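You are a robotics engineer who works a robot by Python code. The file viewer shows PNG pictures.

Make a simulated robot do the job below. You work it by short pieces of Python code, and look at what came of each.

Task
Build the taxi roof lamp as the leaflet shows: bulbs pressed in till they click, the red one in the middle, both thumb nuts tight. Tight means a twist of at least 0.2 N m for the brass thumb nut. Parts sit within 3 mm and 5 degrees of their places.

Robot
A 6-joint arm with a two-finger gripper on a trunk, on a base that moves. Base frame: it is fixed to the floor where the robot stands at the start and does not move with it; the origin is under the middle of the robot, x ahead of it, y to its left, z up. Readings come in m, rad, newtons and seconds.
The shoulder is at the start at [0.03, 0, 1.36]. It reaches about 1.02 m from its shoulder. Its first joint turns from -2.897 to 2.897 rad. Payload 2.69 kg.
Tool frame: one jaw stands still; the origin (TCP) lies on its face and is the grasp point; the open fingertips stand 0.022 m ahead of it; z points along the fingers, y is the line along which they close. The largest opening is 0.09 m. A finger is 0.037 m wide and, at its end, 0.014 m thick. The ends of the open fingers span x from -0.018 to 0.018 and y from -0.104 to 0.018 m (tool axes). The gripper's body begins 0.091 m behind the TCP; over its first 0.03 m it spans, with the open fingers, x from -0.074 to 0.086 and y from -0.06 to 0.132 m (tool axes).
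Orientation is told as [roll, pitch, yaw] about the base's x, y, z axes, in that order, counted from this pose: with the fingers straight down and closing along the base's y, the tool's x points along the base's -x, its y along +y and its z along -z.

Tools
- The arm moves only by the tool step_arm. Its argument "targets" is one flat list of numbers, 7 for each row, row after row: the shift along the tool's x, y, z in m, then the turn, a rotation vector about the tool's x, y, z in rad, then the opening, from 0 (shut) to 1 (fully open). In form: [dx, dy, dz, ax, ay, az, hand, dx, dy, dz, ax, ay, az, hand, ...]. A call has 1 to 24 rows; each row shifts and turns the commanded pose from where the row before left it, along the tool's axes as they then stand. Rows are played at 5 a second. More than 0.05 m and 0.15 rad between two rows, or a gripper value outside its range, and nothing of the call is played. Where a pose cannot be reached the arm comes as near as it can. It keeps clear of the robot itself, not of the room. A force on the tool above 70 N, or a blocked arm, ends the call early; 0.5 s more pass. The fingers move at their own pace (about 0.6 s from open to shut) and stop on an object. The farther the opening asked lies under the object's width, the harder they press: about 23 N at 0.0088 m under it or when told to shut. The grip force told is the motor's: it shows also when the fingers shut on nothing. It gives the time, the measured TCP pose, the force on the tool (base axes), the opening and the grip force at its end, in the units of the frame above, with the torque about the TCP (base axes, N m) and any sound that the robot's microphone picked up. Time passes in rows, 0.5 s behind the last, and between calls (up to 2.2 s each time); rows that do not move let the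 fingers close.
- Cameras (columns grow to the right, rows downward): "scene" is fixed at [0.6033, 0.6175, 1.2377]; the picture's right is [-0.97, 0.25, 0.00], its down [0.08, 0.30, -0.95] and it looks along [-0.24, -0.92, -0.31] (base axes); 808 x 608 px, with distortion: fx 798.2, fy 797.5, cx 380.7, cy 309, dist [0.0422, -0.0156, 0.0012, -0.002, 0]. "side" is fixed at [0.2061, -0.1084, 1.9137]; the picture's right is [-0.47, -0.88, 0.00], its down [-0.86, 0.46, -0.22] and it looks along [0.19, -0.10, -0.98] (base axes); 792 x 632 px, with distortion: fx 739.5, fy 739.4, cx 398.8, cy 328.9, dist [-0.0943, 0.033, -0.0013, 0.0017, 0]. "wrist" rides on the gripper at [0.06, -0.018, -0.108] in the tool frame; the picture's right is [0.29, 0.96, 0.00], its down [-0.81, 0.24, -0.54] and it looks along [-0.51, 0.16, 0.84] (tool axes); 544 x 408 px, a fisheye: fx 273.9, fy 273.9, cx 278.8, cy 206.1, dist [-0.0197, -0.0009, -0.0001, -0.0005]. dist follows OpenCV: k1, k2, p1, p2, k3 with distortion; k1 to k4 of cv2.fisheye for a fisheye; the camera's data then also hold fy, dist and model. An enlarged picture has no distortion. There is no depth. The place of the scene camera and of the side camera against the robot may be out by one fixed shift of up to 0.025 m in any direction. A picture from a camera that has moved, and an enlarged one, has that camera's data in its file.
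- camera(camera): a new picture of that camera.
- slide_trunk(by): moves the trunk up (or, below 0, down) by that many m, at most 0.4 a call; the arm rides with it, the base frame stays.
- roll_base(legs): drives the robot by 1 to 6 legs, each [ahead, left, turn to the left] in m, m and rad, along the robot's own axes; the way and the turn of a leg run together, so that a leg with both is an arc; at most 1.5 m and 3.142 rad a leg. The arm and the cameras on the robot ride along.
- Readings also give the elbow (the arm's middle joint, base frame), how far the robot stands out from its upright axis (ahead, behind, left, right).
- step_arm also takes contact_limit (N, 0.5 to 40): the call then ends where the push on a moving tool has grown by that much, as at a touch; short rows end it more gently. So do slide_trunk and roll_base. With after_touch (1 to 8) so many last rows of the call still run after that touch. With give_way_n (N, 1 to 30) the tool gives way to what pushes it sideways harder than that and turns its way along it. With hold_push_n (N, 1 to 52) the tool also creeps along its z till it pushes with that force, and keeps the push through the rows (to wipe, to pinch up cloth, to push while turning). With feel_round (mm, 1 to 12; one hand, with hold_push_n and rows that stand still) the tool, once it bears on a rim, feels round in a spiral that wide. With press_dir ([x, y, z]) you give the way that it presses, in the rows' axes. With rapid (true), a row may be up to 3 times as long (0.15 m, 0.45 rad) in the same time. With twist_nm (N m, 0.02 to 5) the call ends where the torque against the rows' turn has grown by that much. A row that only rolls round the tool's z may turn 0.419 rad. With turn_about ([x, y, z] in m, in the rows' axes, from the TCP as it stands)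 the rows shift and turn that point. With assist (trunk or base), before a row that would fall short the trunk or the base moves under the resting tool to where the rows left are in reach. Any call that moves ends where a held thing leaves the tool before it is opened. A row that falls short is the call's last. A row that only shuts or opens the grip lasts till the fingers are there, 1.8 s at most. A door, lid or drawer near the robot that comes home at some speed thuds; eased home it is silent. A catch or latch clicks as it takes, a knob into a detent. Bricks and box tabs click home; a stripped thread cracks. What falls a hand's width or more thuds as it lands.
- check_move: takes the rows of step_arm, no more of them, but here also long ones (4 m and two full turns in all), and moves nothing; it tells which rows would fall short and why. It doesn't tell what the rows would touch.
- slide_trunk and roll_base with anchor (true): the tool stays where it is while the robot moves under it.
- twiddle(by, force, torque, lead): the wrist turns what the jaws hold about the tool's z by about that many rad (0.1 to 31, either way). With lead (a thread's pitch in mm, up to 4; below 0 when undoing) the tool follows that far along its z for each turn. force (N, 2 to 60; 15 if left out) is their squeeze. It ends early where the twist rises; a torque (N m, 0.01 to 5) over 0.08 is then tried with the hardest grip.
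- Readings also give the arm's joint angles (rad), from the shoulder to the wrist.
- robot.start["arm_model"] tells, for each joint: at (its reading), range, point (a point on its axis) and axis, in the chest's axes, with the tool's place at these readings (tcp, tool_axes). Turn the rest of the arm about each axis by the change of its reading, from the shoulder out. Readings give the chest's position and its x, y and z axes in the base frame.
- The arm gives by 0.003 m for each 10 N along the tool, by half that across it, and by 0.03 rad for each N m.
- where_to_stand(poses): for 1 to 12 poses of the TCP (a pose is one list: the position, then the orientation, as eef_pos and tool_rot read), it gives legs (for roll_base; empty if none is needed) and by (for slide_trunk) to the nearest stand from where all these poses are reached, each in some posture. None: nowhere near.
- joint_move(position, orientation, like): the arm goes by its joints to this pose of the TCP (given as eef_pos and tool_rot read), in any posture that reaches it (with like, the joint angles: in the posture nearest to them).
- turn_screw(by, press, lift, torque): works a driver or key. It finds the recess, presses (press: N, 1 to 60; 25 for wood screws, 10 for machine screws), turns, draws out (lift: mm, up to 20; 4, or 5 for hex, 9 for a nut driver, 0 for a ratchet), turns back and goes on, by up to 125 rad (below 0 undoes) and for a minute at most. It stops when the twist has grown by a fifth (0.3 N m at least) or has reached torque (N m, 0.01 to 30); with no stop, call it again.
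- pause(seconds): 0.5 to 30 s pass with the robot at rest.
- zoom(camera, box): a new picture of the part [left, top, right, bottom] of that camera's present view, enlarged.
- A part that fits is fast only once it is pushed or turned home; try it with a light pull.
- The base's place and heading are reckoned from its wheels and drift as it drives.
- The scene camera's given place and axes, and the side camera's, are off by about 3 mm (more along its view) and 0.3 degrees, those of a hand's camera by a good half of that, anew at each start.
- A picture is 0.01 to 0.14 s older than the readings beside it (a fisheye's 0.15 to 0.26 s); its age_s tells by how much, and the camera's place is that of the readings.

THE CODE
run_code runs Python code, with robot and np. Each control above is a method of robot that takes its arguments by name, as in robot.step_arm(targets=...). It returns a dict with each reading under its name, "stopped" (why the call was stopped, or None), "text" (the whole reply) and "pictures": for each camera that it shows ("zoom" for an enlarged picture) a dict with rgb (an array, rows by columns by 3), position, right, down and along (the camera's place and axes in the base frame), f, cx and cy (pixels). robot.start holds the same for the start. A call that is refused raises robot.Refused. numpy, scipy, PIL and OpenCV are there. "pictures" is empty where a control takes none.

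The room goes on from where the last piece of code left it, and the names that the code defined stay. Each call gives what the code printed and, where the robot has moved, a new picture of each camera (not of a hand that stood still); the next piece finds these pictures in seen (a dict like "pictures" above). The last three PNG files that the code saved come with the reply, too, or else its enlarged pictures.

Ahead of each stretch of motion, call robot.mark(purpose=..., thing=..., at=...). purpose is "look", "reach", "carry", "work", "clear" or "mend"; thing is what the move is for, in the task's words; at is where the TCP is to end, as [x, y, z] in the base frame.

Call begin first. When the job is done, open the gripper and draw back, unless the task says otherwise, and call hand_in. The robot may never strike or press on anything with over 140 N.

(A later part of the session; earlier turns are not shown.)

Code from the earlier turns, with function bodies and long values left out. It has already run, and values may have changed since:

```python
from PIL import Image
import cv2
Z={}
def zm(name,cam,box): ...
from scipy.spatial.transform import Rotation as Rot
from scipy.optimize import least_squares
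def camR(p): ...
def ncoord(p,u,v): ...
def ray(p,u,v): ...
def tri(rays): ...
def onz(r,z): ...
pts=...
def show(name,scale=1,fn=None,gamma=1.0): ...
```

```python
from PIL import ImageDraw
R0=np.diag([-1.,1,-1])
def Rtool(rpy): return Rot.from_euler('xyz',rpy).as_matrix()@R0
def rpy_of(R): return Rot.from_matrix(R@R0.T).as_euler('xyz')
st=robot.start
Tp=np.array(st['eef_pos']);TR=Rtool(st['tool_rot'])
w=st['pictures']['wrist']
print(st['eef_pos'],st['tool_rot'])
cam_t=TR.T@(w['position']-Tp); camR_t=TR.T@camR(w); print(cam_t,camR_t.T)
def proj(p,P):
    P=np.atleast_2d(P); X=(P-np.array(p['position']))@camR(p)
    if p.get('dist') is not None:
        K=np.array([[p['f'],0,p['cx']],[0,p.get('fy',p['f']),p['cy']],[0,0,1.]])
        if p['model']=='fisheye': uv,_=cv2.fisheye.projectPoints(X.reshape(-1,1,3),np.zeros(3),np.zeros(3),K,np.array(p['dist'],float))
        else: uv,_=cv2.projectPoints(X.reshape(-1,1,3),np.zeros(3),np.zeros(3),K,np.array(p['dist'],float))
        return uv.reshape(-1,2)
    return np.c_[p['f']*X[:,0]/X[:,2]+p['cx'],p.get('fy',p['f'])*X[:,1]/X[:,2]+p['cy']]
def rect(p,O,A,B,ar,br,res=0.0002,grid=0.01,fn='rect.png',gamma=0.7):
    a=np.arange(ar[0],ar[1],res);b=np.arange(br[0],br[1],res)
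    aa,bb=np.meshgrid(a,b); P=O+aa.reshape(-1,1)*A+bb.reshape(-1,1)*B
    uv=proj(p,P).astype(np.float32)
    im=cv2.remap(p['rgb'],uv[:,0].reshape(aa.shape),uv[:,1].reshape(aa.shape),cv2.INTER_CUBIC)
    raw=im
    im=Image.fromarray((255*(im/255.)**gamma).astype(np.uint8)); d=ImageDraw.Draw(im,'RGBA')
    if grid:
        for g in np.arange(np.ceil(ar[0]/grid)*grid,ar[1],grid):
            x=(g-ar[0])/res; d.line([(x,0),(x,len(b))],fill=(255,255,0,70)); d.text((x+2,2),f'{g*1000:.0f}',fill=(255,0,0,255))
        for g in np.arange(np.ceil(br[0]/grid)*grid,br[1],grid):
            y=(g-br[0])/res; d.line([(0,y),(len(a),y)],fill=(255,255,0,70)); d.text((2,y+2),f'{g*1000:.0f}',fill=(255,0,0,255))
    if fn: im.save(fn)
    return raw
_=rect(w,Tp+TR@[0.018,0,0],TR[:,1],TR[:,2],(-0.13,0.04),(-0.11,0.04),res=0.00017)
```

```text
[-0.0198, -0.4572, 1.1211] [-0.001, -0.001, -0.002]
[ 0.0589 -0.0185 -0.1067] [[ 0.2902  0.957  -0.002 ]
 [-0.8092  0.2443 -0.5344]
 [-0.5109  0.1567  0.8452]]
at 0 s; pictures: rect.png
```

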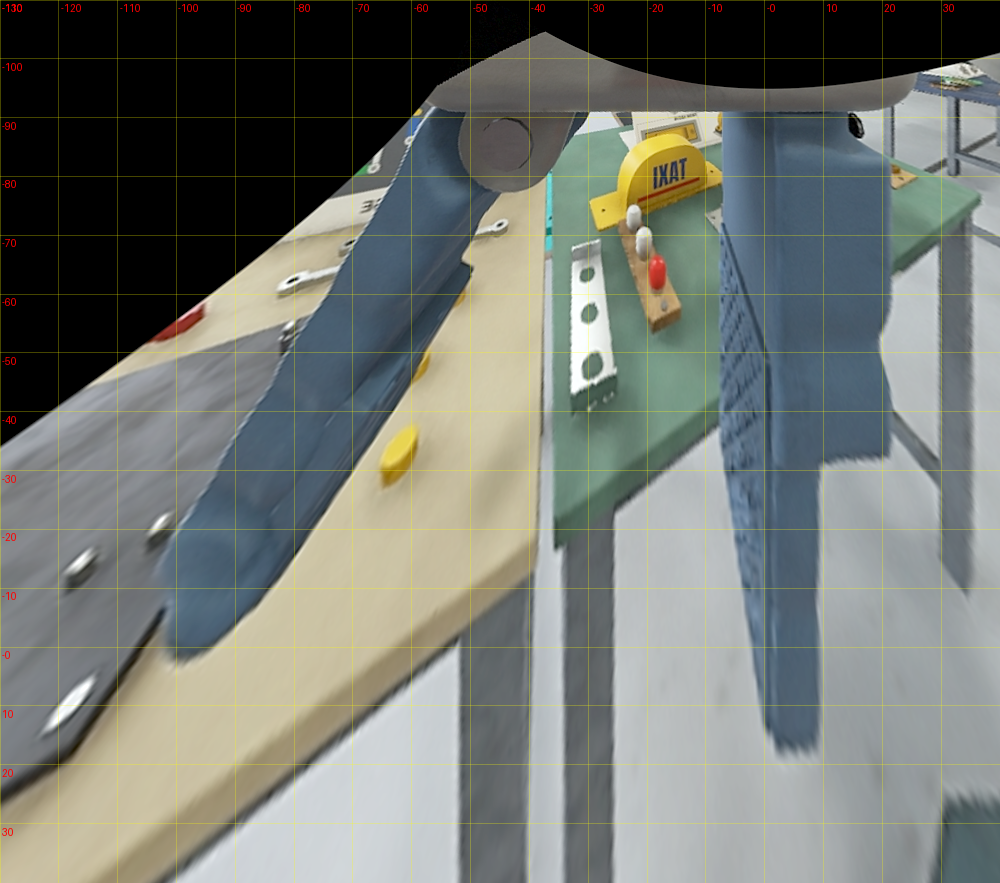

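```python
from scipy.ndimage import map_coordinates, gaussian_filter
FULL={k:v for k,v in robot.start['pictures'].items()}
def zat(name,cam,P,k=6.0,full=None):
    p=full or (FULL[cam] if cam!='wrist' else robot.camera(camera='wrist')['pictures']['wrist'])
    H,W=p['rgb'].shape[:2]; u,v=proj(p,P)[0]
    bw,bh=W/k,H/k
    if cam=='wrist': bh=bw
    l=min(max(u-bw/2,0),W-bw);t=min(max(v-bh/2,0),H-bh)
    return zm(name,cam,[round(l),round(t),round(l+bw),round(t+bh)])
def fitcirc(p,C,r,win=0.0012,arc=None,sign=0,n=120,N=np.array([0,0,1.]),fixr=False,it=3,sig=0.8):
    C=np.array(C,float); N=np.array(N,float)/np.linalg.norm(N)
    A=np.array([1.,0,0]);A-=N*(A@N);A/=np.linalg.norm(A);B=np.cross(N,A)
    img=[gaussian_filter(p['rgb'][...,c].astype(float),sig) for c in range(3)]
    th=np.linspace(0,2*np.pi,n,endpoint=False)
    if arc is not None:
        vd=np.array(p['position'])-C; a0=np.arctan2(vd@B,vd@A)
        th=a0+np.radians(np.linspace(arc[0],arc[1],n))
    for i in range(it):
        rs=r+np.linspace(-win,win,61)
        D=np.cos(th)[:,None]*A+np.sin(th)[:,None]*B
        P=C+rs[None,:,None]*D[:,None,:]
        uv=proj(p,P.reshape(-1,3))
        val=np.stack([map_coordinates(c,[uv[:,1],uv[:,0]],order=3,prefilter=False,mode='nearest').reshape(n,-1) for c in img],-1)
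        g=np.gradient(val,axis=1)
        gm=np.linalg.norm(g,axis=2) if sign==0 else sign*g.sum(2)
        k=gm.argmax(1); re=rs[k]; wt=gm.max(1); wt=np.clip(wt/np.median(wt),0,1)*((k>0)&(k<60))
        xy=np.c_[re*np.cos(th),re*np.sin(th)]
        f=lambda q:wt*(np.hypot(xy[:,0]-q[0],xy[:,1]-q[1])-(r if fixr else q[2]))*1000
        s=least_squares(f,[0,0,r],loss='cauchy',f_scale=0.1,x_scale=1e-3)
        E=C+xy[:,:1]*A+xy[:,1:]*B
        C=C+s.x[0]*A+s.x[1]*B
        if not fixr: r=s.x[2]
        win=max(win*0.6,0.0005)
    return dict(C=C,r=r,uv=proj(p,C)[0],res=np.median(np.abs(s.fun)),E=proj(p,E),p=p,A=A,B=B)
def tile(fits,fn='tile.png',S=260,cols=5,gamma=0.6):
    ims=[]
    for name,f in fits:
        p=f['p'];th=np.linspace(0,2*np.pi,24,endpoint=False)
        c=proj(p,f['C']+f['r']*(np.cos(th)[:,None]*f['A']+np.sin(th)[:,None]*f['B']))
        h=max(np.abs(c-f['uv']).max()*1.6,12); u,v=f['uv']; s=S/(2*h)
        M=np.array([[s,0,S/2-s*u],[0,s,S/2-s*v]])
        a=cv2.warpAffine(p['rgb'],M,(S,S),flags=cv2.INTER_CUBIC)
        im=Image.fromarray((255*(a/255.)**gamma).astype(np.uint8));d=ImageDraw.Draw(im)
        for q in list(c)+[f['uv']]:
            x,y=M@[q[0],q[1],1]; d.ellipse([x-1,y-1,x+1,y+1],fill=(255,0,255))
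        d.text((3,3),name,fill=(0,255,255)); ims.append(im)
    rows=(len(ims)+cols-1)//cols; T=Image.new('RGB',(S*min(cols,len(ims)),S*rows))
    for i,im in enumerate(ims): T.paste(im,(S*(i%cols),S*(i//cols)))
    T.save(fn)
P0={k:tri([ray(Z[n],u,w_) for n,u,w_ in v])[0] for k,v in pts.items()}
spec={'gL':(0.0036,1),'gR':(0.0036,1),'w1':(0.0033,1),'w2':(0.0033,1),'n1':(0.0028,1),'n2':(0.0028,1),'dL':(0.0036,1)}
F={};fl=[]
for k,(r_,sg) in spec.items():
    for cam in ('side','scene'):
        p=zat(f'{cam}_{k}',cam,P0[k]); f=fitcirc(p,P0[k],r_,win=0.0025,sign=0,it=4); F[cam,k]=f; fl.append((f'{cam} {k}',f))
    P,e=tri([ray(F[c,k]['p'],*F[c,k]['uv']) for c in ('side','scene')])
    print(k,P,np.round(e[0]*1000,2),[round(F[c,k]['r']*2000,2) for c in ('side','scene')],[round(F[c,k]['res'],2) for c in ('side','scene')])
tile(fl)
```

```text
gL [0.7189 0.028  0.8631] 1.58 [np.float64(7.43), np.float64(7.4)] [np.float64(0.01), np.float64(0.02)]
gR [ 0.6099 -0.2192  0.8637] 0.58 [np.float64(7.43), np.float64(7.35)] [np.float64(0.02), np.float64(0.02)]
w1 [0.5761 0.0815 0.8638] 1.36 [np.float64(7.06), np.float64(7.02)] [np.float64(0.01), np.float64(0.0)]
w2 [0.5551 0.0338 0.8638] 1.19 [np.float64(7.07), np.float64(7.01)] [np.float64(0.0), np.float64(0.0)]
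n1 [0.5192 0.0939 0.868 ] 1.21 [np.float64(6.51), np.float64(6.39)] [np.float64(0.02), np.float64(0.04)]
n2 [0.504  0.0462 0.868 ] 1.11 [np.float64(6.51), np.float64(6.39)] [np.float64(0.02), np.float64(0.04)]
dL [ 0.5228 -0.3471  0.8514] 0.04 [np.float64(7.4), np.float64(7.37)] [np.float64(0.01), np.float64(0.02)]
at 0 s; pictures: tile.png
```

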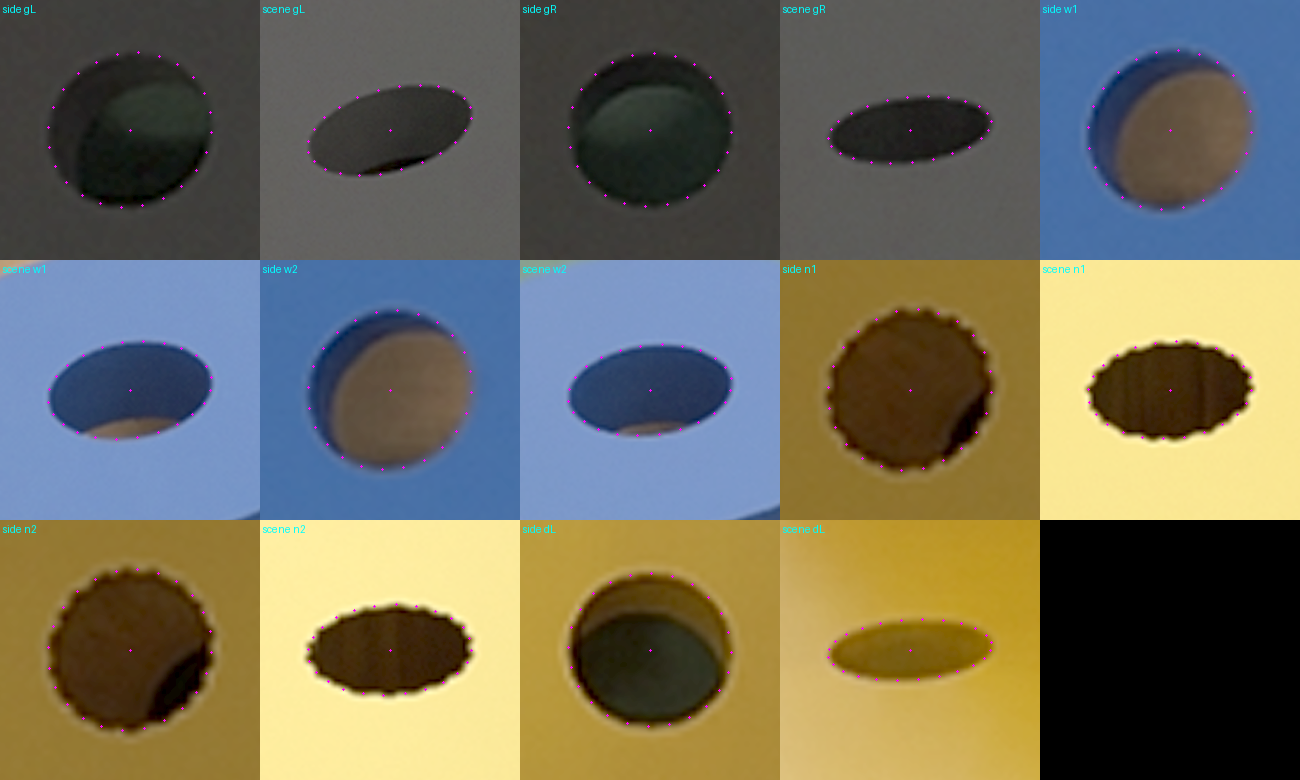

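```python
more={
'nb1':[('s_nuts',386.5,122.5),('c_nuts',111,290)],
'nb2':[('s_nuts',391,505),('c_nuts',723,351)],
'pLf':[('s_base',52.5,237),('c_base',164,516)],
'pLn':[('s_base',59.5,424),('c_base',480,541)],
'pRn':[('s_base',742,374),('c_base',607,129)],
'r3':[('s_bulbs',521,500),('c_bulbs',610,339)],
}
for k,v in more.items():
    P0[k],e=tri([ray(Z[n],u,w_) for n,u,w_ in v]); print(k,P0[k],e[0])
spec={'sockL':0.0062,'sockM':0.0062,'sockR':0.0062,'studL':0.0022,'studR':0.0022,'gb1':.0048,'gb2':.0048,'bb1':.0048,'bb2':.0048,'nb1':.0048,'nb2':.0048,'pLf':.0048,'pLn':.0048,'pRn':.0048,'r3':0.012}
allpts={**pts,**more}
fl=[]
for k,r_ in spec.items():
    for i,cam in enumerate(('side','scene')):
        n,u,v=allpts[k][i]; C=onz(ray(Z[n],u,v),P0[k][2])
        p=zat(f'{cam}_{k}',cam,P0[k]); f=fitcirc(p,C,r_,win=0.0006 if 'stud' in k else 0.0012,sign=0,it=3); F[cam,k]=f; fl.append((f'{cam} {k}',f))
    P,e=tri([ray(F[c,k]['p'],*F[c,k]['uv']) for c in ('side','scene')])
    print(k,P,np.round(e[0]*1000,2),np.array([F[c,k]['r']*2000 for c in ('side','scene')]),np.array([F[c,k]['res'] for c in ('side','scene')]))
tile(fl,cols=6,S=230)
```

```text
nb1 [0.5856 0.0487 0.8546] 0.0013226250154755987
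nb2 [0.4943 0.0892 0.8548] 0.0011353859238875288
pLf [ 0.5223 -0.0656  0.8543] 0.0008517816491986948
pLn [ 0.4348 -0.0268  0.8548] 0.0008416480725303054
pRn [ 0.2977 -0.3378  0.856 ] 9.522365948333173e-05
r3 [ 0.1918 -0.5513  0.8507] 0.0007322221430748817
sockL [ 0.4303 -0.1566  0.8941] 0.75 [12.11   13.1957] [0.0699 0.0169]
sockM [ 0.4101 -0.2024  0.8942] 0.56 [12.0775 13.1842] [0.0615 0.0177]
sockR [ 0.3899 -0.2482  0.8943] 0.43 [12.1608 13.1772] [0.0647 0.0127]
studL [ 0.4645 -0.0784  0.9039] 0.73 [3.9972 4.0729] [0.0165 0.0314]
studR [ 0.3556 -0.3252  0.9048] 0.12 [3.976 4.295] [0.0022 0.0569]
gb1 [ 0.6886 -0.0407  0.8523] 1.29 [9.023  9.0633] [0.1134 0.0933]
gb2 [ 0.6402 -0.1505  0.8526] 0.86 [9.0114 9.1054] [0.1092 0.1091]
bb1 [ 0.3652 -0.5308  0.8665] 0.67 [8.9887 9.3814] [0.0958 0.1002]
bb2 [ 0.2338 -0.4727  0.8669] 0.55 [8.9557 9.083 ] [0.0974 0.0472]
nb1 [0.5857 0.0488 0.8548] 1.33 [9.0235 9.0493] [0.0957 0.0912]
nb2 [0.4944 0.0893 0.8552] 1.17 [8.993  9.0429] [0.092 0.096]
pLf [ 0.5222 -0.0656  0.8549] 0.73 [9.4355 9.3179] [0.0667 0.0459]
pLn [ 0.4344 -0.0267  0.8551] 0.57 [9.4958 8.9906] [0.0848 0.0785]
pRn [ 0.2978 -0.3375  0.8563] 0.21 [8.8987 9.1795] [0.0556 0.0831]
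r3 [ 0.1918 -0.5516  0.8503] 0.95 [22.413  22.3845] [0.0491 0.043 ]
at 0 s; pictures: tile.png
```

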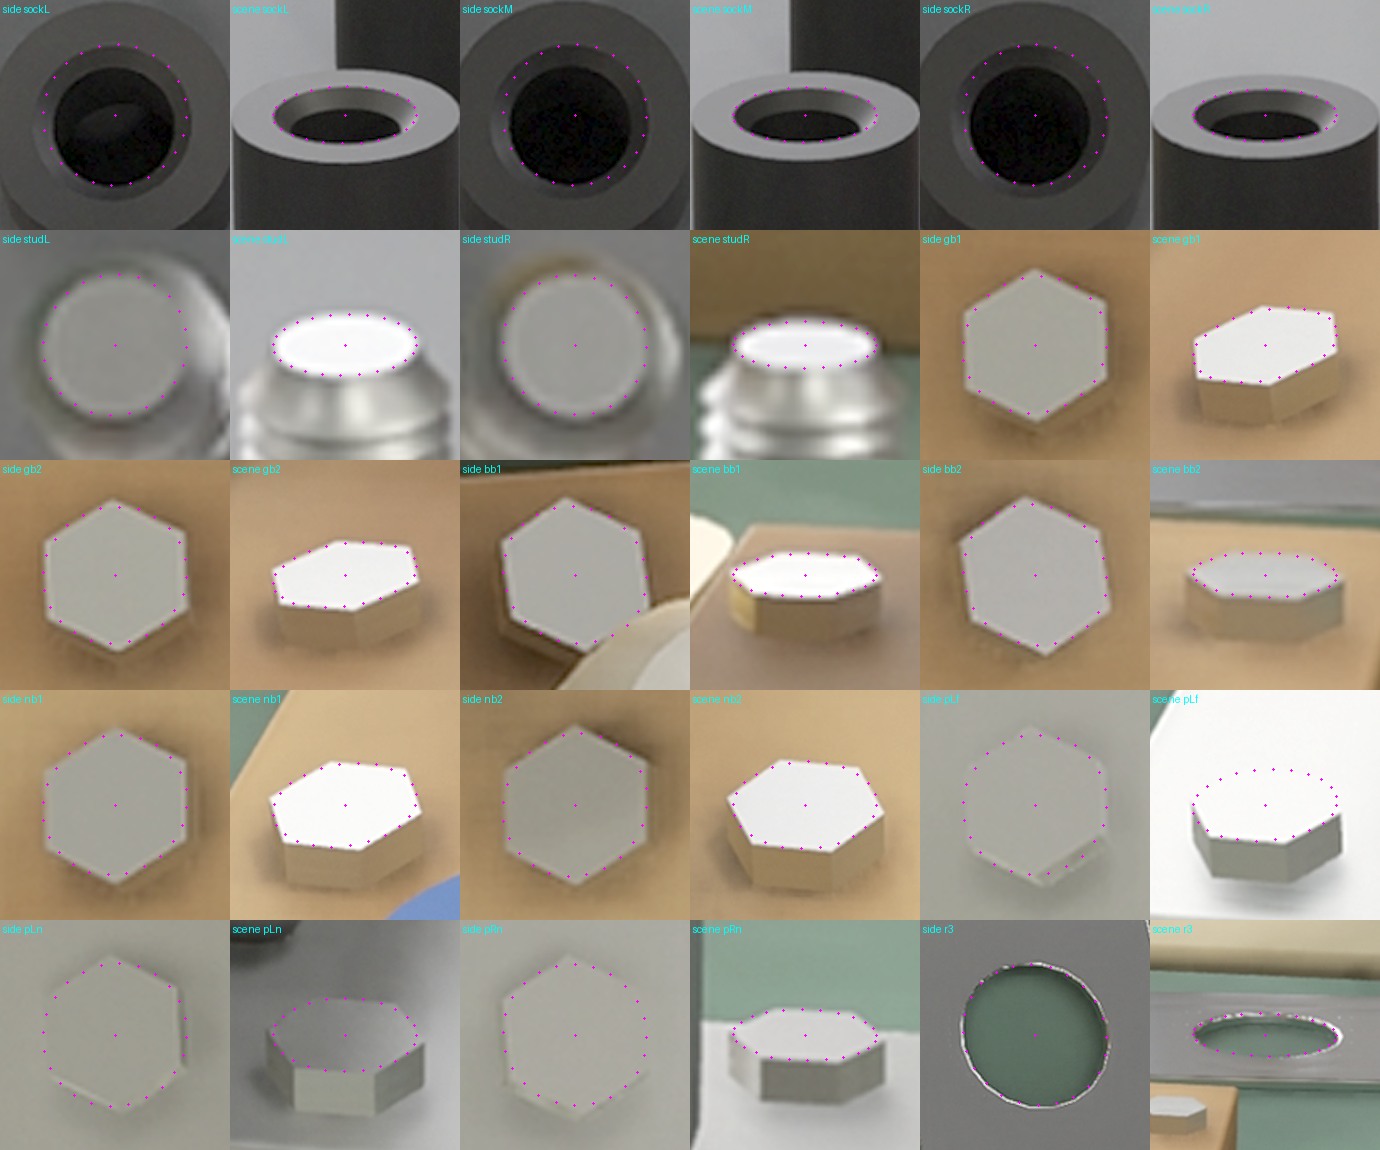

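```python
P0['r1']=onz(ray(Z['s_bulbs'],452,211),0.8503);P0['r2']=onz(ray(Z['s_bulbs'],486,354.5),0.8503)
P0['dR']=onz(ray(Z['s_dome'],684,338.5),0.852)
fl=[]
for k,r_ in {'r1':0.0112,'r2':0.0112,'dR':0.0037}.items():
    p=zat(f'side_{k}','side',P0[k]); f=fitcirc(p,P0[k],r_); F['side',k]=f; fl.append((k,f)); print(k,f['C'],f['r']*2)
for k in ('sockL','sockM','sockR'):
    f0=F['side',k]; C=onz(ray(f0['p'],f0['uv'][0]-1.8,f0['uv'][1]+1.5),f0['C'][2])
    f=fitcirc(f0['p'],C,0.0066,win=0.0005,fixr=True); F['side',k]=f; fl.append((k,f)); print(k,f['C'],f['res'])
wl={'r3':('w0',236,114,0.0112),'r2':('w0',195,177,.0112),'r1':('w0',159,234,.0112),'dR':('w0',140,371,.0037),'dL':('w0',455,539,.0037),'bb2':('w0',365.5,229,.0045),'pRn':('w0',464.5,421,.0045),'nb2':('w0c',191,175,.0045),'n1':('w0c',188,211,.0032)}
for k,(n,u,v,r_) in wl.items():
    C=onz(ray(Z[n],u,v),P0[k][2]); p=zat(f'W0_{k}','wrist',C,k=9)
    f=fitcirc(p,C,r_,win=0.0015); F['W0',k]=f; fl.append(('W0 '+k,f)); print(k,f['C']-P0[k],round(f['r']*2000,2),p['position'],p['f'])
tile(fl)
r=robot.camera(camera='wrist'); print({k:v for k,v in r.items() if k!='pictures'})
```

```text
r1 [ 0.285  -0.5841  0.8503] 0.022467260898047424
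r2 [ 0.2379 -0.5677  0.8503] 0.02246811865312232
dR [ 0.4007 -0.587   0.852 ] 0.007343850552901695
sockL [ 0.4306 -0.1563  0.8942] 0.04797723895005401
sockM [ 0.4103 -0.2019  0.8946] 0.033524600070429594
sockR [ 0.3901 -0.2477  0.8944] 0.0331232585882202
r3 [-0.0074  0.0066  0.    ] 23.31 [-0.0788 -0.4755  1.2278] 2029.3
r2 [-0.0061  0.0064  0.    ] 23.41 [-0.0788 -0.4755  1.2278] 2029.3
r1 [-0.0063  0.0066  0.    ] 22.82 [-0.0788 -0.4755  1.2278] 1965.6
dR [-0.0037  0.0073  0.    ] 7.4 [-0.0788 -0.4755  1.2278] 1816.6
dL [-0.0028  0.0106  0.    ] 7.41 [-0.0788 -0.4755  1.2278] 1880.3
bb2 [-0.0061  0.0082  0.    ] 9.03 [-0.0788 -0.4755  1.2278] 2029.3
pRn [ 0.0831 -0.0293  0.    ] 9.04 [-0.0788 -0.4755  1.2278] 2029.3
nb2 [-0.0056  0.0119  0.    ] 9.3 [-0.0788 -0.4755  1.2278] 1413.2
n1 [-0.0026  0.0144  0.    ] 6.43 [-0.0788 -0.4755  1.2278] 1358.7
{'stopped': None, 'text': 'taken', 'taken': ''}
at 0 s; pictures: tile.png
```

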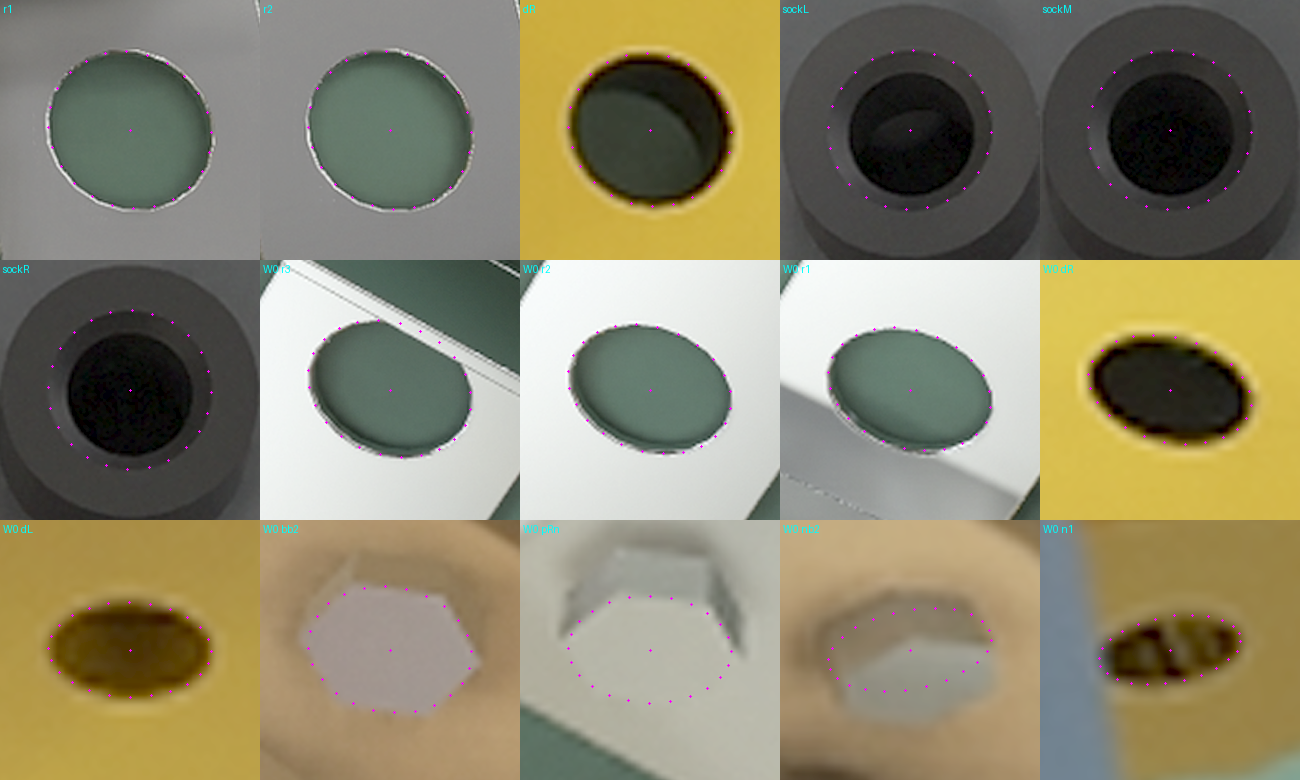

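```python
F['W0','pRf']=F.pop(('W0','pRn')); F.pop(('W0','nb2')); F.pop(('W0','r3'))
P0['pRf']=onz(ray(Z['s_base'],721.5,189),0.856)
p=zat('side_pRf','side',P0['pRf']); F['side','pRf']=fitcirc(p,P0['pRf'],0.0045)
SIG={}  # mm at the target
for key in F:
    SIG[key]=0.05 if key[1] in('gL','gR','w1','w2','n1','n2','dL','dR','studL','studR') else 0.2
SIG['W0','n1']=0.5; SIG['scene','r3']=0.5;SIG['scene','pLf']=0.6
EQZ=[('gL','gR'),('w1','w2'),('n1','n2'),('dL','dR'),('studL','studR'),('sockL','sockM'),('sockM','sockR'),('gb1','gb2'),('bb1','bb2'),('nb1','nb2'),('pLf','pLn'),('pLn','pRn'),('pRn','pRf'),('r1','r2'),('r2','r3')]
DIST=[('gL','gR',.27),('dL','dR',.27),('studL','studR',.27),('r1','r2',.05),('r2','r3',.05)]
CAL={}
def fixcam(p,view,cal=None):
    cal=cal or CAL; q=dict(p); R=camR(p); o=np.array(p['position'],float)
    if view in('side','scene'):
        d=cal[view]; o=o+cal['shift']+R@d[:3]; R=R@Rot.from_rotvec(d[3:]).as_matrix()
    else:
        d=cal['wrist']+cal.get(view,np.zeros(6)); o=o+R@d[:3]; R=R@Rot.from_rotvec(d[3:]).as_matrix()
    q['position']=o;q['right'],q['down'],q['along']=R.T; q['raw']=p
    return q
EXTRA=[]
def BA(verbose=True):
    global CAL,PT,COV
    names=sorted({k for _,k in F}); views=sorted({v for v,_ in F if v[0]=='W'})
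    obs=[]
    for (v,k),f in F.items():
        p=f['p'].get('raw',f['p']); obs.append((v,k,np.array(p['position'],float),camR(p),ncoord(p,*f['uv']),SIG.get((v,k),0.1)*1e-3))
    def unpack(x):
        c={'shift':x[:3],'side':x[3:9],'scene':x[9:15],'wrist':x[15:21]};i=21
        for v in views: c[v]=x[i:i+6];i+=6
        return c,{k:x[i+3*j:i+3*j+3] for j,k in enumerate(names)}
    def res(x):
        c,P=unpack(x); out=[]
        D={v:(c[v] if v[0]!='W' else c['wrist']+c[v]) for v in ['side','scene']+views}
        DR={v:Rot.from_rotvec(d[3:]).as_matrix() for v,d in D.items()}
        for v,k,o,R,n,s in obs:
            oo=o+R@D[v][:3]+(c['shift'] if v[0]!='W' else 0); d=R@(DR[v]@n); e=P[k]-oo
            out.append((e-d*(e@d))/s)
        out.append(c['shift']/0.015)
        for v in('side','scene'): out.append(c[v]/np.array([.002,.002,.004,.004,.004,.004]))
        out.append(c['wrist']/np.array([.0012,.0012,.002,.0022,.0022,.0022]))
        for v in views: out.append(c[v]/np.array([.0003]*3+[.001]*3))
        out.append([(P[a][2]-P[b][2])/5e-5 for a,b in EQZ if a in P and b in P])
        out.append([(np.linalg.norm(P[a]-P[b])-L)/5e-5 for a,b,L in DIST])
        m=(P['studL']+P['studR'])/2; e=(P['studL']-P['studR'])/0.27
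        for k,t in(('sockL',.05),('sockM',0),('sockR',-.05)): out.append((P[k]-m-t*e)[:2]/5e-5)
        for fn in EXTRA: out.append(np.atleast_1d(fn(c,P)))
        return np.concatenate(out)
    x0=np.r_[np.zeros(21+6*len(views)),np.concatenate([P0[k] for k in names])]
    s=least_squares(res,x0,x_scale=1e-3,loss='soft_l1',f_scale=2.0)
    CAL,PT=unpack(s.x); sd=np.sqrt(np.diag(np.linalg.pinv(s.jac.T@s.jac))); sc,sp=unpack(sd)
    if verbose:
        print('cost',s.cost)
        for k in CAL: print(k,np.round(CAL[k]*1000,2),'+-',np.round(sc[k]*1000,2))
        for k in names: print(k,PT[k],np.round(sp[k]*1000,2))
        for i,o in enumerate(obs):
            e=np.linalg.norm(s.fun[3*i:3*i+3])
            if e>2: print('big',o[0],o[1],round(e,1),round(e*o[5]*1000,2),'mm')
BA()
```

```text
cost 6.694864389839698
shift [-6.72 11.34  7.  ] +- [2.65 2.44 2.81]
side [-0.9   1.14  3.05  0.39  3.29 -3.86] +- [1.83 1.69 2.09 1.43 0.72 1.72]
scene [-0.52 -1.36  2.24 -4.03  0.77  1.34] +- [1.66 1.9  2.08 0.38 1.76 1.2 ]
wrist [-0.08 -0.01  0.13 -0.69 -0.3  -0.35] +- [1.2  1.2  1.99 1.42 1.4  1.6 ]
W0 [-0.   -0.    0.   -0.14 -0.06 -0.07] +- [0.3  0.3  0.3  0.94 0.94 0.95]
bb1 [ 0.358  -0.5227  0.869 ] [1.57 1.54 1.97]
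bb2 [ 0.2262 -0.465   0.869 ] [1.55 1.43 1.97]
dL [ 0.5155 -0.3379  0.8548] [1.57 1.66 2.02]
dR [ 0.3943 -0.5792  0.8548] [1.58 1.56 2.02]
gL [0.7108 0.0376 0.8678] [1.77 1.86 2.03]
gR [ 0.6024 -0.2097  0.8678] [1.61 1.74 2.02]
gb1 [ 0.6807 -0.0311  0.8568] [1.73 1.84 2.03]
gb2 [ 0.6325 -0.1409  0.8568] [1.66 1.78 2.03]
n1 [0.5111 0.1027 0.872 ] [1.84 1.65 1.99]
n2 [0.4959 0.0551 0.872 ] [1.79 1.64 1.99]
nb1 [0.5777 0.0578 0.859 ] [1.8  1.73 2.  ]
nb2 [0.4862 0.098  0.859 ] [1.84 1.64 2.  ]
pLf [ 0.5143 -0.0565  0.8589] [1.72 1.67 1.98]
pLn [ 0.4264 -0.018   0.8589] [1.74 1.59 1.98]
pRf [ 0.378  -0.3679  0.8589] [1.58 1.53 1.98]
pRn [ 0.2901 -0.3292  0.8589] [1.58 1.49 1.98]
r1 [ 0.2784 -0.5773  0.8518] [1.58 1.48 1.99]
r2 [ 0.2311 -0.5609  0.8518] [1.58 1.45 1.99]
r3 [ 0.1839 -0.5446  0.8518] [1.58 1.45 1.99]
sockL [ 0.4224 -0.1471  0.8979] [1.64 1.58 1.99]
sockM [ 0.4023 -0.1928  0.8979] [1.62 1.56 1.99]
sockR [ 0.3823 -0.2386  0.8979] [1.6  1.54 1.99]
studL [ 0.4566 -0.0692  0.908 ] [1.69 1.6  1.99]
studR [ 0.3481 -0.3165  0.908 ] [1.57 1.52 1.99]
w1 [0.568  0.0904 0.8679] [1.82 1.71 2.  ]
w2 [0.5471 0.0428 0.8679] [1.78 1.69 2.  ]
at 0 s; pictures: 093_zoom.png
```

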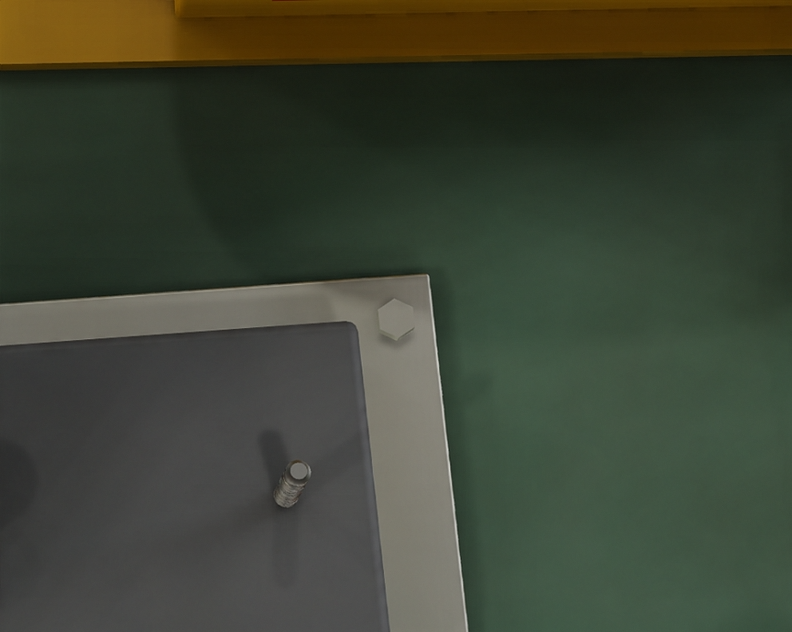

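```python
EZ=np.array([0,0,1.])
def frames():
    global Cb,V,U
    Cb=(PT['studL']+PT['studR'])/2; V=PT['studL']-PT['studR'];V[2]=0;V/=np.linalg.norm(V);U=np.cross(V,EZ)
frames(); print(Cb,U,V,np.degrees(np.arctan2(U[1],U[0])))
def cz(name,cam,P,k=6.0,view=None):
    view=view or cam
    full=fixcam(FULL[cam],view) if cam!='wrist' else fixcam(robot.camera(camera='wrist')['pictures']['wrist'],view if view!='wrist' else 'Wx')
    return fixcam(zat(name,cam,P,k,full=full),view if view!='wrist' else 'Wx')
def elev(P,hw,zr,fn,cam='scene',k=6,res=0.00007,grid=0.005,p=None):
    p=p or cz('tmp',cam,np.r_[P[:2],np.mean(zr)],k)
    d=P-p['position'];d[2]=0;d/=np.linalg.norm(d);A=np.cross(d,EZ)
    return rect(p,np.r_[P[:2],0],A,-EZ,(-hw,hw),(-zr[1],-zr[0]),res=res,grid=grid,fn=fn)
def hcat(fns,out):
    ims=[Image.open(f) for f in fns];T=Image.new('RGB',(sum(i.width for i in ims),max(i.height for i in ims)));x=0
    for i in ims: T.paste(i,(x,0));x+=i.width
    import os
    for f in fns: os.remove(f)
    T.save(out)
elev(PT['studL'],0.012,(0.872,0.915),'a.png');elev(PT['sockL'],0.016,(0.872,0.915),'b.png');elev(PT['studR'],0.012,(0.872,0.915),'c.png');hcat(['a.png','b.png','c.png'],'e1.png')
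elev(PT['w1'],0.018,(0.845,0.885),'a.png');elev(PT['n1'],0.018,(0.845,0.885),'b.png');hcat(['a.png','b.png'],'e2.png')
sb=fixcam(Z['s_bulbs'],'side');cb=fixcam(Z['c_bulbs'],'scene')
for k,(a,b) in {'b1':((241,101),(163,250)),'b2':((262,250),(327,258)),'b3':((284,402),(492,266))}.items():
    P0[k],e=tri([ray(sb,*a),ray(cb,*b)]);print(k,P0[k],e)
elev(P0['b3'],0.018,(0.845,0.915),'a.png',res=0.0001);elev(PT['r3'],0.04,(0.845,0.915),'b.png',res=0.0001);hcat(['a.png','b.png'],'e3.png')
```

```text
[ 0.4024 -0.1928  0.908 ] [ 0.9157 -0.4019  0.    ] [0.4019 0.9157 0.    ] -23.694773015540367
b1 [ 0.3379 -0.5139  0.9022] [np.float64(2.3177186607658574e-05), np.float64(2.317718660764029e-05)]
b2 [ 0.2922 -0.4939  0.902 ] [np.float64(0.00014532193150451354), np.float64(0.00014532193150441994)]
b3 [ 0.2465 -0.4741  0.9017] [np.float64(0.00010856964143148141), np.float64(0.00010856964143155393)]
at 0 s; pictures: e1.png, e2.png, e3.png
```

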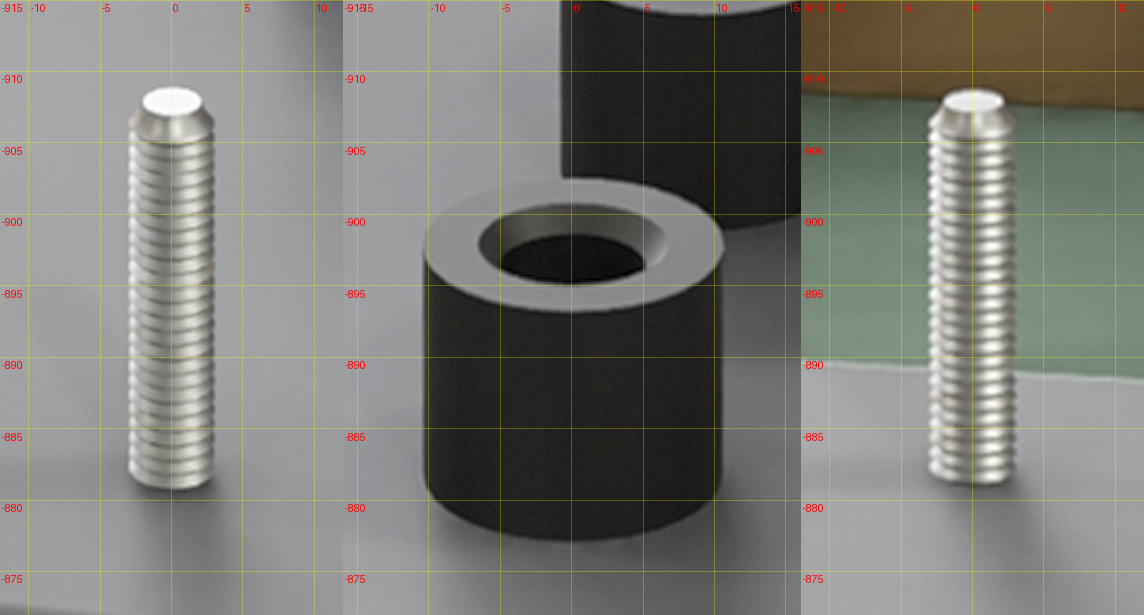

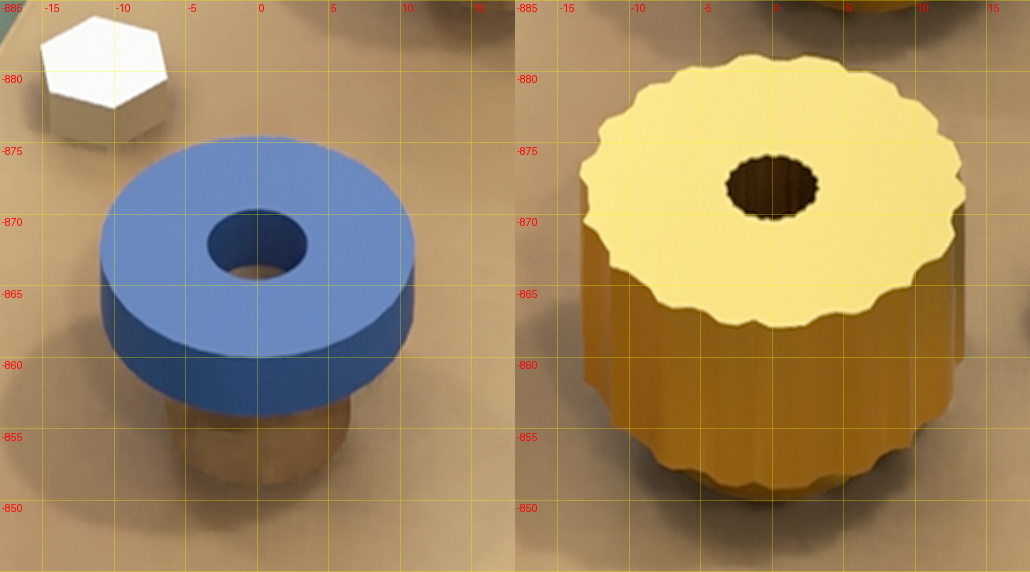

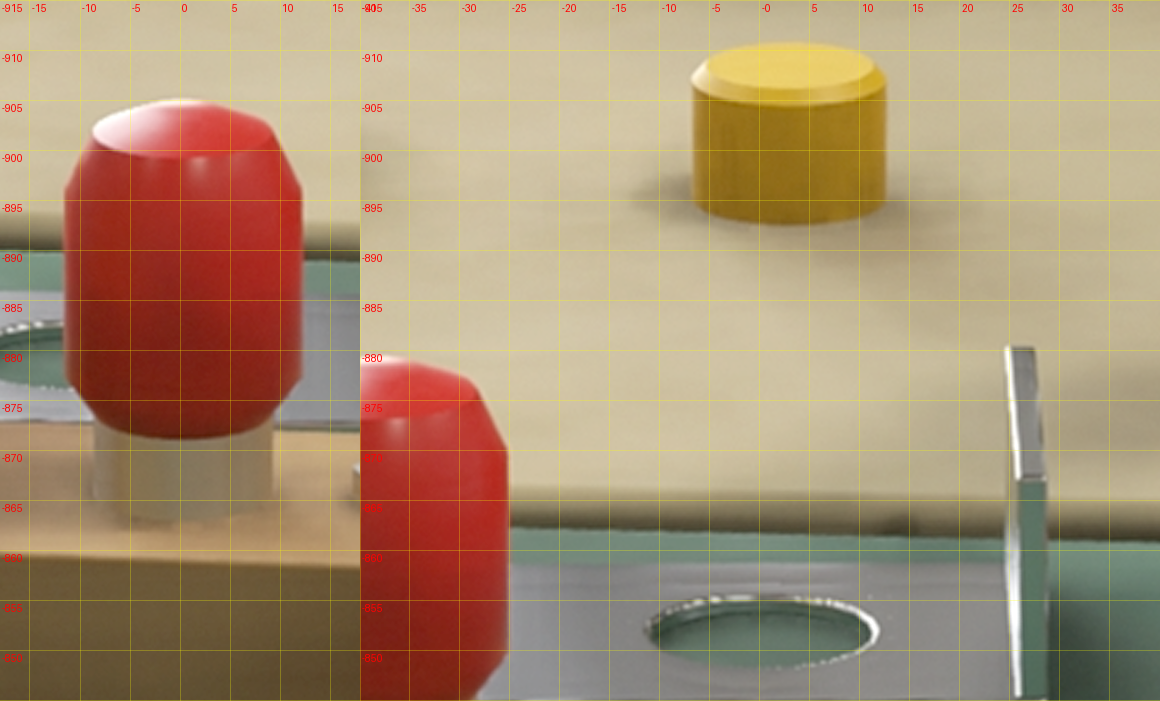

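```python
def axes(a,b):
    v=a-b;v[2]=0;v/=np.linalg.norm(v);return (a+b)/2,np.cross(v,EZ),v
Cg,Ug,Vg=axes(PT['gL'],PT['gR']);Cd,Ud,Vd=axes(PT['dL'],PT['dR']);Cr,Ur,Vr=axes(PT['r1'],PT['r3'])
for n_,u_ in(('g',Ug),('d',Ud),('r',Ur)):print(n_,np.degrees(np.arctan2(u_[1],u_[0])))
rect(fixcam(Z['s_gasket'],'side'),Cg,-Vg,-Ug,(-0.165,0.165),(-0.1,0.06),res=0.00025,fn='e1.png',gamma=0.5)
rect(fixcam(Z['s_bulbs'],'side'),Cr,-Vr,-Ur,(-0.1,0.1),(-0.04,0.04),res=0.00016,fn='e2.png')
# dome: front face at u=-w/2
cd=fixcam(Z['c_dome'],'scene');sd_=fixcam(Z['s_dome'],'side')
for uv in((223,475),(402,488),(576,291)):
    P=onz(ray(cd,*uv),Cd[2]);print((P-Cd)@Ud,(P-Cd)@Vd)
for uv in((168,409),(606,400)):
    P=onz(ray(sd_,*uv),Cd[2]);print((P-Cd)@Ud,(P-Cd)@Vd)
p=cz('tmp','wrist',Cd+[0,0,0.04],k=3.2,view='W0')
_=rect(p,Cd-0.028*Ud,-Vd,-EZ,(-0.12,0.12),(-0.11,0.01),res=0.0002,fn='e3.png')
```

```text
g -23.683693220349376
d -26.66997978353947
r -109.08638232671306
0.028947794678886994 0.09649347576392736
-0.02851761986128599 0.09540925865791951
-0.027990414122980613 -0.09957463737384271
-0.028393774496101868 0.09755003807536088
-0.02826838001941901 -0.09782205110403976
at 0 s; pictures: e1.png, e2.png, e3.png
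```

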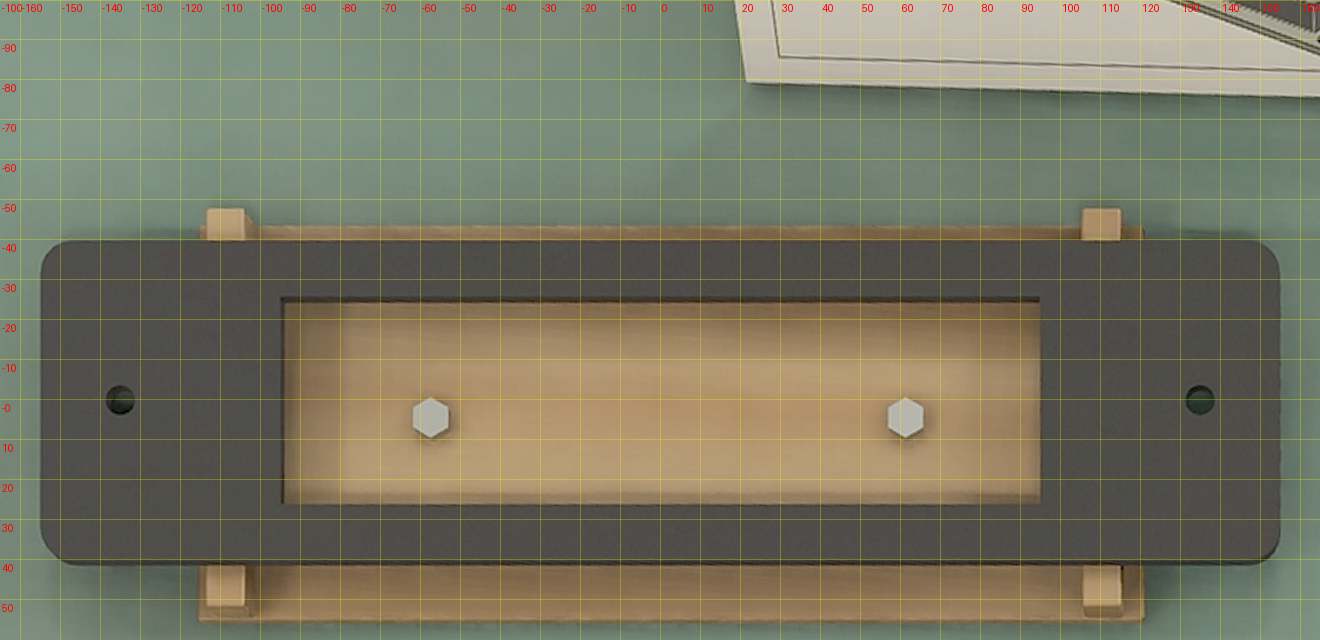

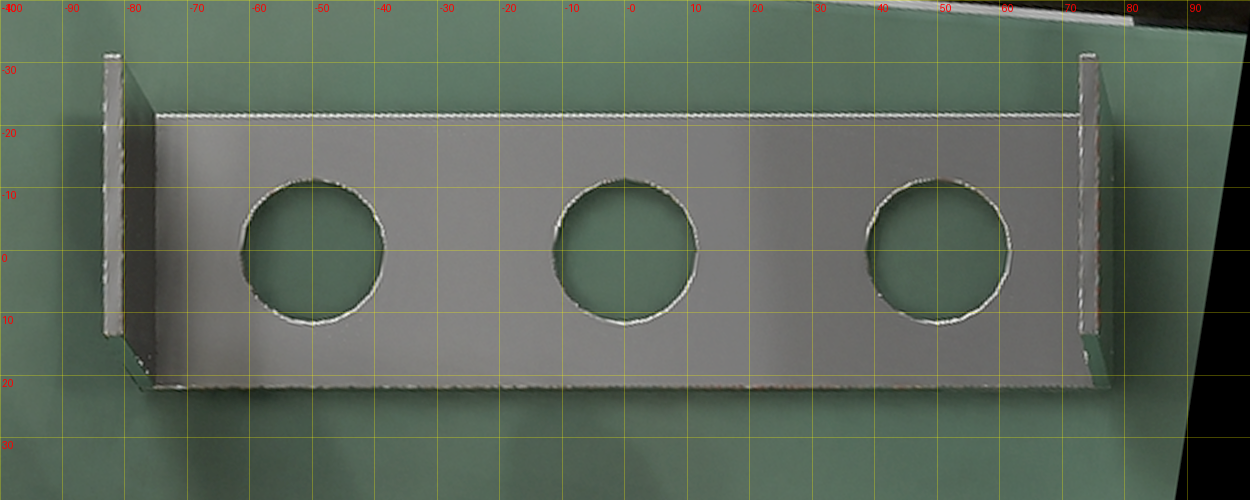

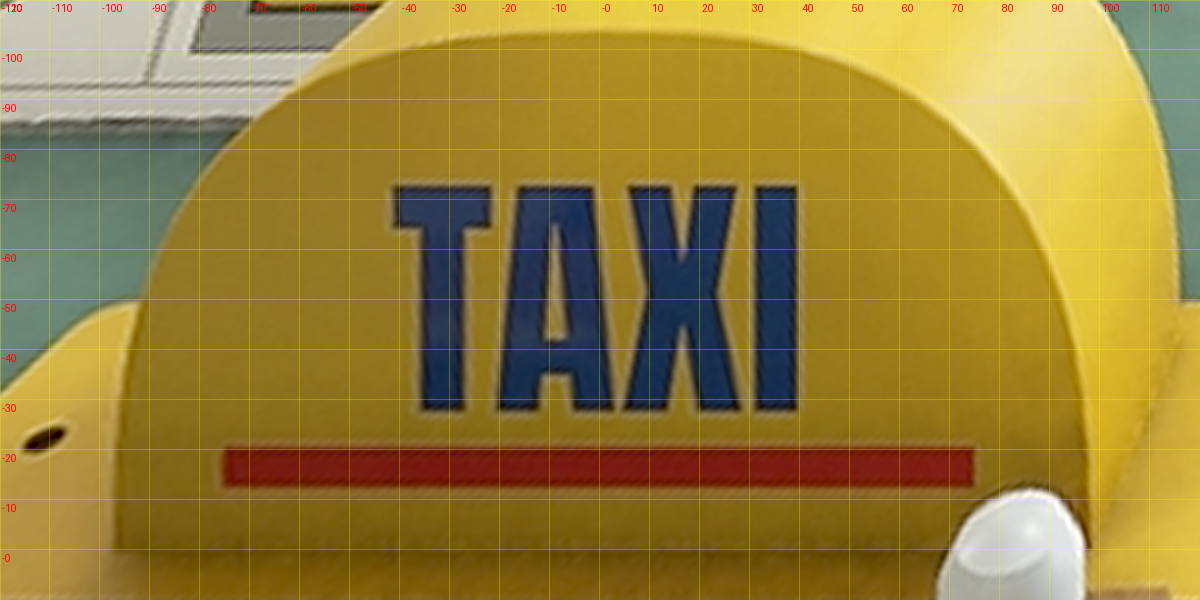

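```python
LAST=dict(robot.start); LOG=[]
CMD=[np.array(LAST['eef_pos'],float),Rtool(LAST['tool_rot'])]; HAND=1.0
def pose(): return np.array(LAST['eef_pos'],float),Rtool(LAST['tool_rot'])
def Ryaw(deg): return Rtool([0,0,np.radians(deg)])
def yawof(v): return np.degrees(np.arctan2(v[1],v[0]))
def rep(r):
    global LAST
    LAST=r; LOG.append({k:v for k,v in r.items() if k!='pictures'})
    print({k:r.get(k) for k in('stopped','clock','eef_pos','tool_rot','ft_force','torque','opening','grip_force')})
    ex={k:v for k,v in r.items() if k not in robot.start and k!='pictures'}
    if ex: print('  extra',ex)
    return r
def rows_of(poses,start=None):
    p,R=start or CMD; out=[]
    for q,Q,h in poses:
        out+=list(R.T@(q-p))+list(Rot.from_matrix(R.T@Q).as_rotvec())+[float(np.clip(h,0,1))]; p,R=q,Q
    return [float(x) for x in out]
def play(poses,**kw):
    global CMD,HAND
    for i in range(0,len(poses),24):
        ch=poses[i:i+24]; r=robot.step_arm(targets=rows_of(ch),**kw); rep(r)
        CMD=[ch[-1][0].copy(),ch[-1][1].copy()];HAND=ch[-1][2]
        if r['stopped']: CMD=list(pose()); print(r['text']); break
    p,R=pose(); print('  err mm',np.round((p-CMD[0])*1000,2),'mrad',np.round(Rot.from_matrix(R@CMD[1].T).as_rotvec()*1000,1))
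    return r
def path(pts,R=None,hand=None,vmax=0.045,wmax=0.13,blend=0.04,rot=(0,1),hs=(0,1),nmin=2,n=None):
    p0,R0_=CMD; R=R0_ if R is None else R; hand=HAND if hand is None else hand
    W=[p0]+[np.array(q,float) for q in pts]; D=[W[0]]
    for i in range(1,len(W)-1):
        a,b,c=W[i-1:i+2]; la,lc=np.linalg.norm(a-b),np.linalg.norm(c-b)
        bl=blend[i-1] if hasattr(blend,'__len__') else blend
        bl=bl if hasattr(bl,'__len__') else (bl,bl)
        s=b+(a-b)/la*min(bl[0],la*(0.5 if i>1 else 1));e=b+(c-b)/lc*min(bl[1],lc*(0.5 if i<len(W)-2 else 1))
        D+=[(1-t)**2*s+2*t*(1-t)*b+t*t*e for t in np.linspace(0,1,25)]
    D=np.array(D+[W[-1]]); S=np.r_[0,np.cumsum(np.linalg.norm(np.diff(D,axis=0),axis=1)+1e-12)];L=S[-1]
    rv=Rot.from_matrix(R@R0_.T).as_rotvec()
    tt=np.linspace(0,1,401);vv=np.minimum(1,np.minimum(tt,1-tt)/0.25+0.03);ss=np.r_[0,np.cumsum((vv[1:]+vv[:-1]))];ss/=ss[-1]
    N=n or nmin
    while True:
        s=np.interp(np.arange(N+1)/N,tt,ss); w=np.clip((s-rot[0])/(rot[1]-rot[0]),0,1)
        if np.diff(s).max()*L<=vmax and np.diff(w).max()*np.linalg.norm(rv)<=wmax: break
        N+=1
    g=np.clip((s-hs[0])/(hs[1]-hs[0]),0,1)
    return [(np.array([np.interp(s[i]*L,S,D[:,k]) for k in range(3)]),Rot.from_rotvec(rv*w[i]).as_matrix()@R0_,HAND+(hand-HAND)*g[i]) for i in range(1,N+1)]
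def op(mm): return mm/90.
YA=yawof(Vg); print(YA)
Gg=Cg+0.026*Ug-0.001*Ug; 
pl=path([[0.33,-0.42,1.11],np.r_[Gg[:2],1.05],np.r_[Gg[:2],0.93]],R=Ryaw(YA),hand=op(28),blend=[0.3,(0.2,0.1)],vmax=0.0495)
print(len(pl)); print(robot.check_move(targets=rows_of(pl[:24]))['text'])
print(np.array([p for p,_,_ in pl]))
```

```text
66.31630677965063
24
every row is in reach
[[-0.0143 -0.4566  1.1209]
 [-0.0008 -0.4552  1.1205]
 [ 0.0207 -0.4529  1.1198]
 [ 0.0502 -0.4496  1.1188]
 [ 0.0876 -0.4444  1.1175]
 [ 0.1327 -0.4365  1.1155]
 [ 0.1799 -0.426   1.1131]
 [ 0.2266 -0.4131  1.1102]
 [ 0.2724 -0.3977  1.107 ]
 [ 0.3173 -0.3797  1.1033]
 [ 0.3608 -0.3588  1.0991]
 [ 0.4028 -0.335   1.0945]
 [ 0.443  -0.3084  1.0894]
 [ 0.481  -0.2789  1.0839]
 [ 0.5169 -0.2468  1.0779]
 [ 0.5521 -0.2141  1.0714]
 [ 0.5869 -0.1819  1.0618]
 [ 0.6207 -0.1506  1.0468]
 [ 0.65   -0.1234  1.0247]
 [ 0.6692 -0.1056  0.9977]
 [ 0.6778 -0.0977  0.9705]
 [ 0.6795 -0.0961  0.9491]
 [ 0.6795 -0.0961  0.9355]
 [ 0.6795 -0.0961  0.93  ]]
at 0 s; pictures: scene, wrist, side
```

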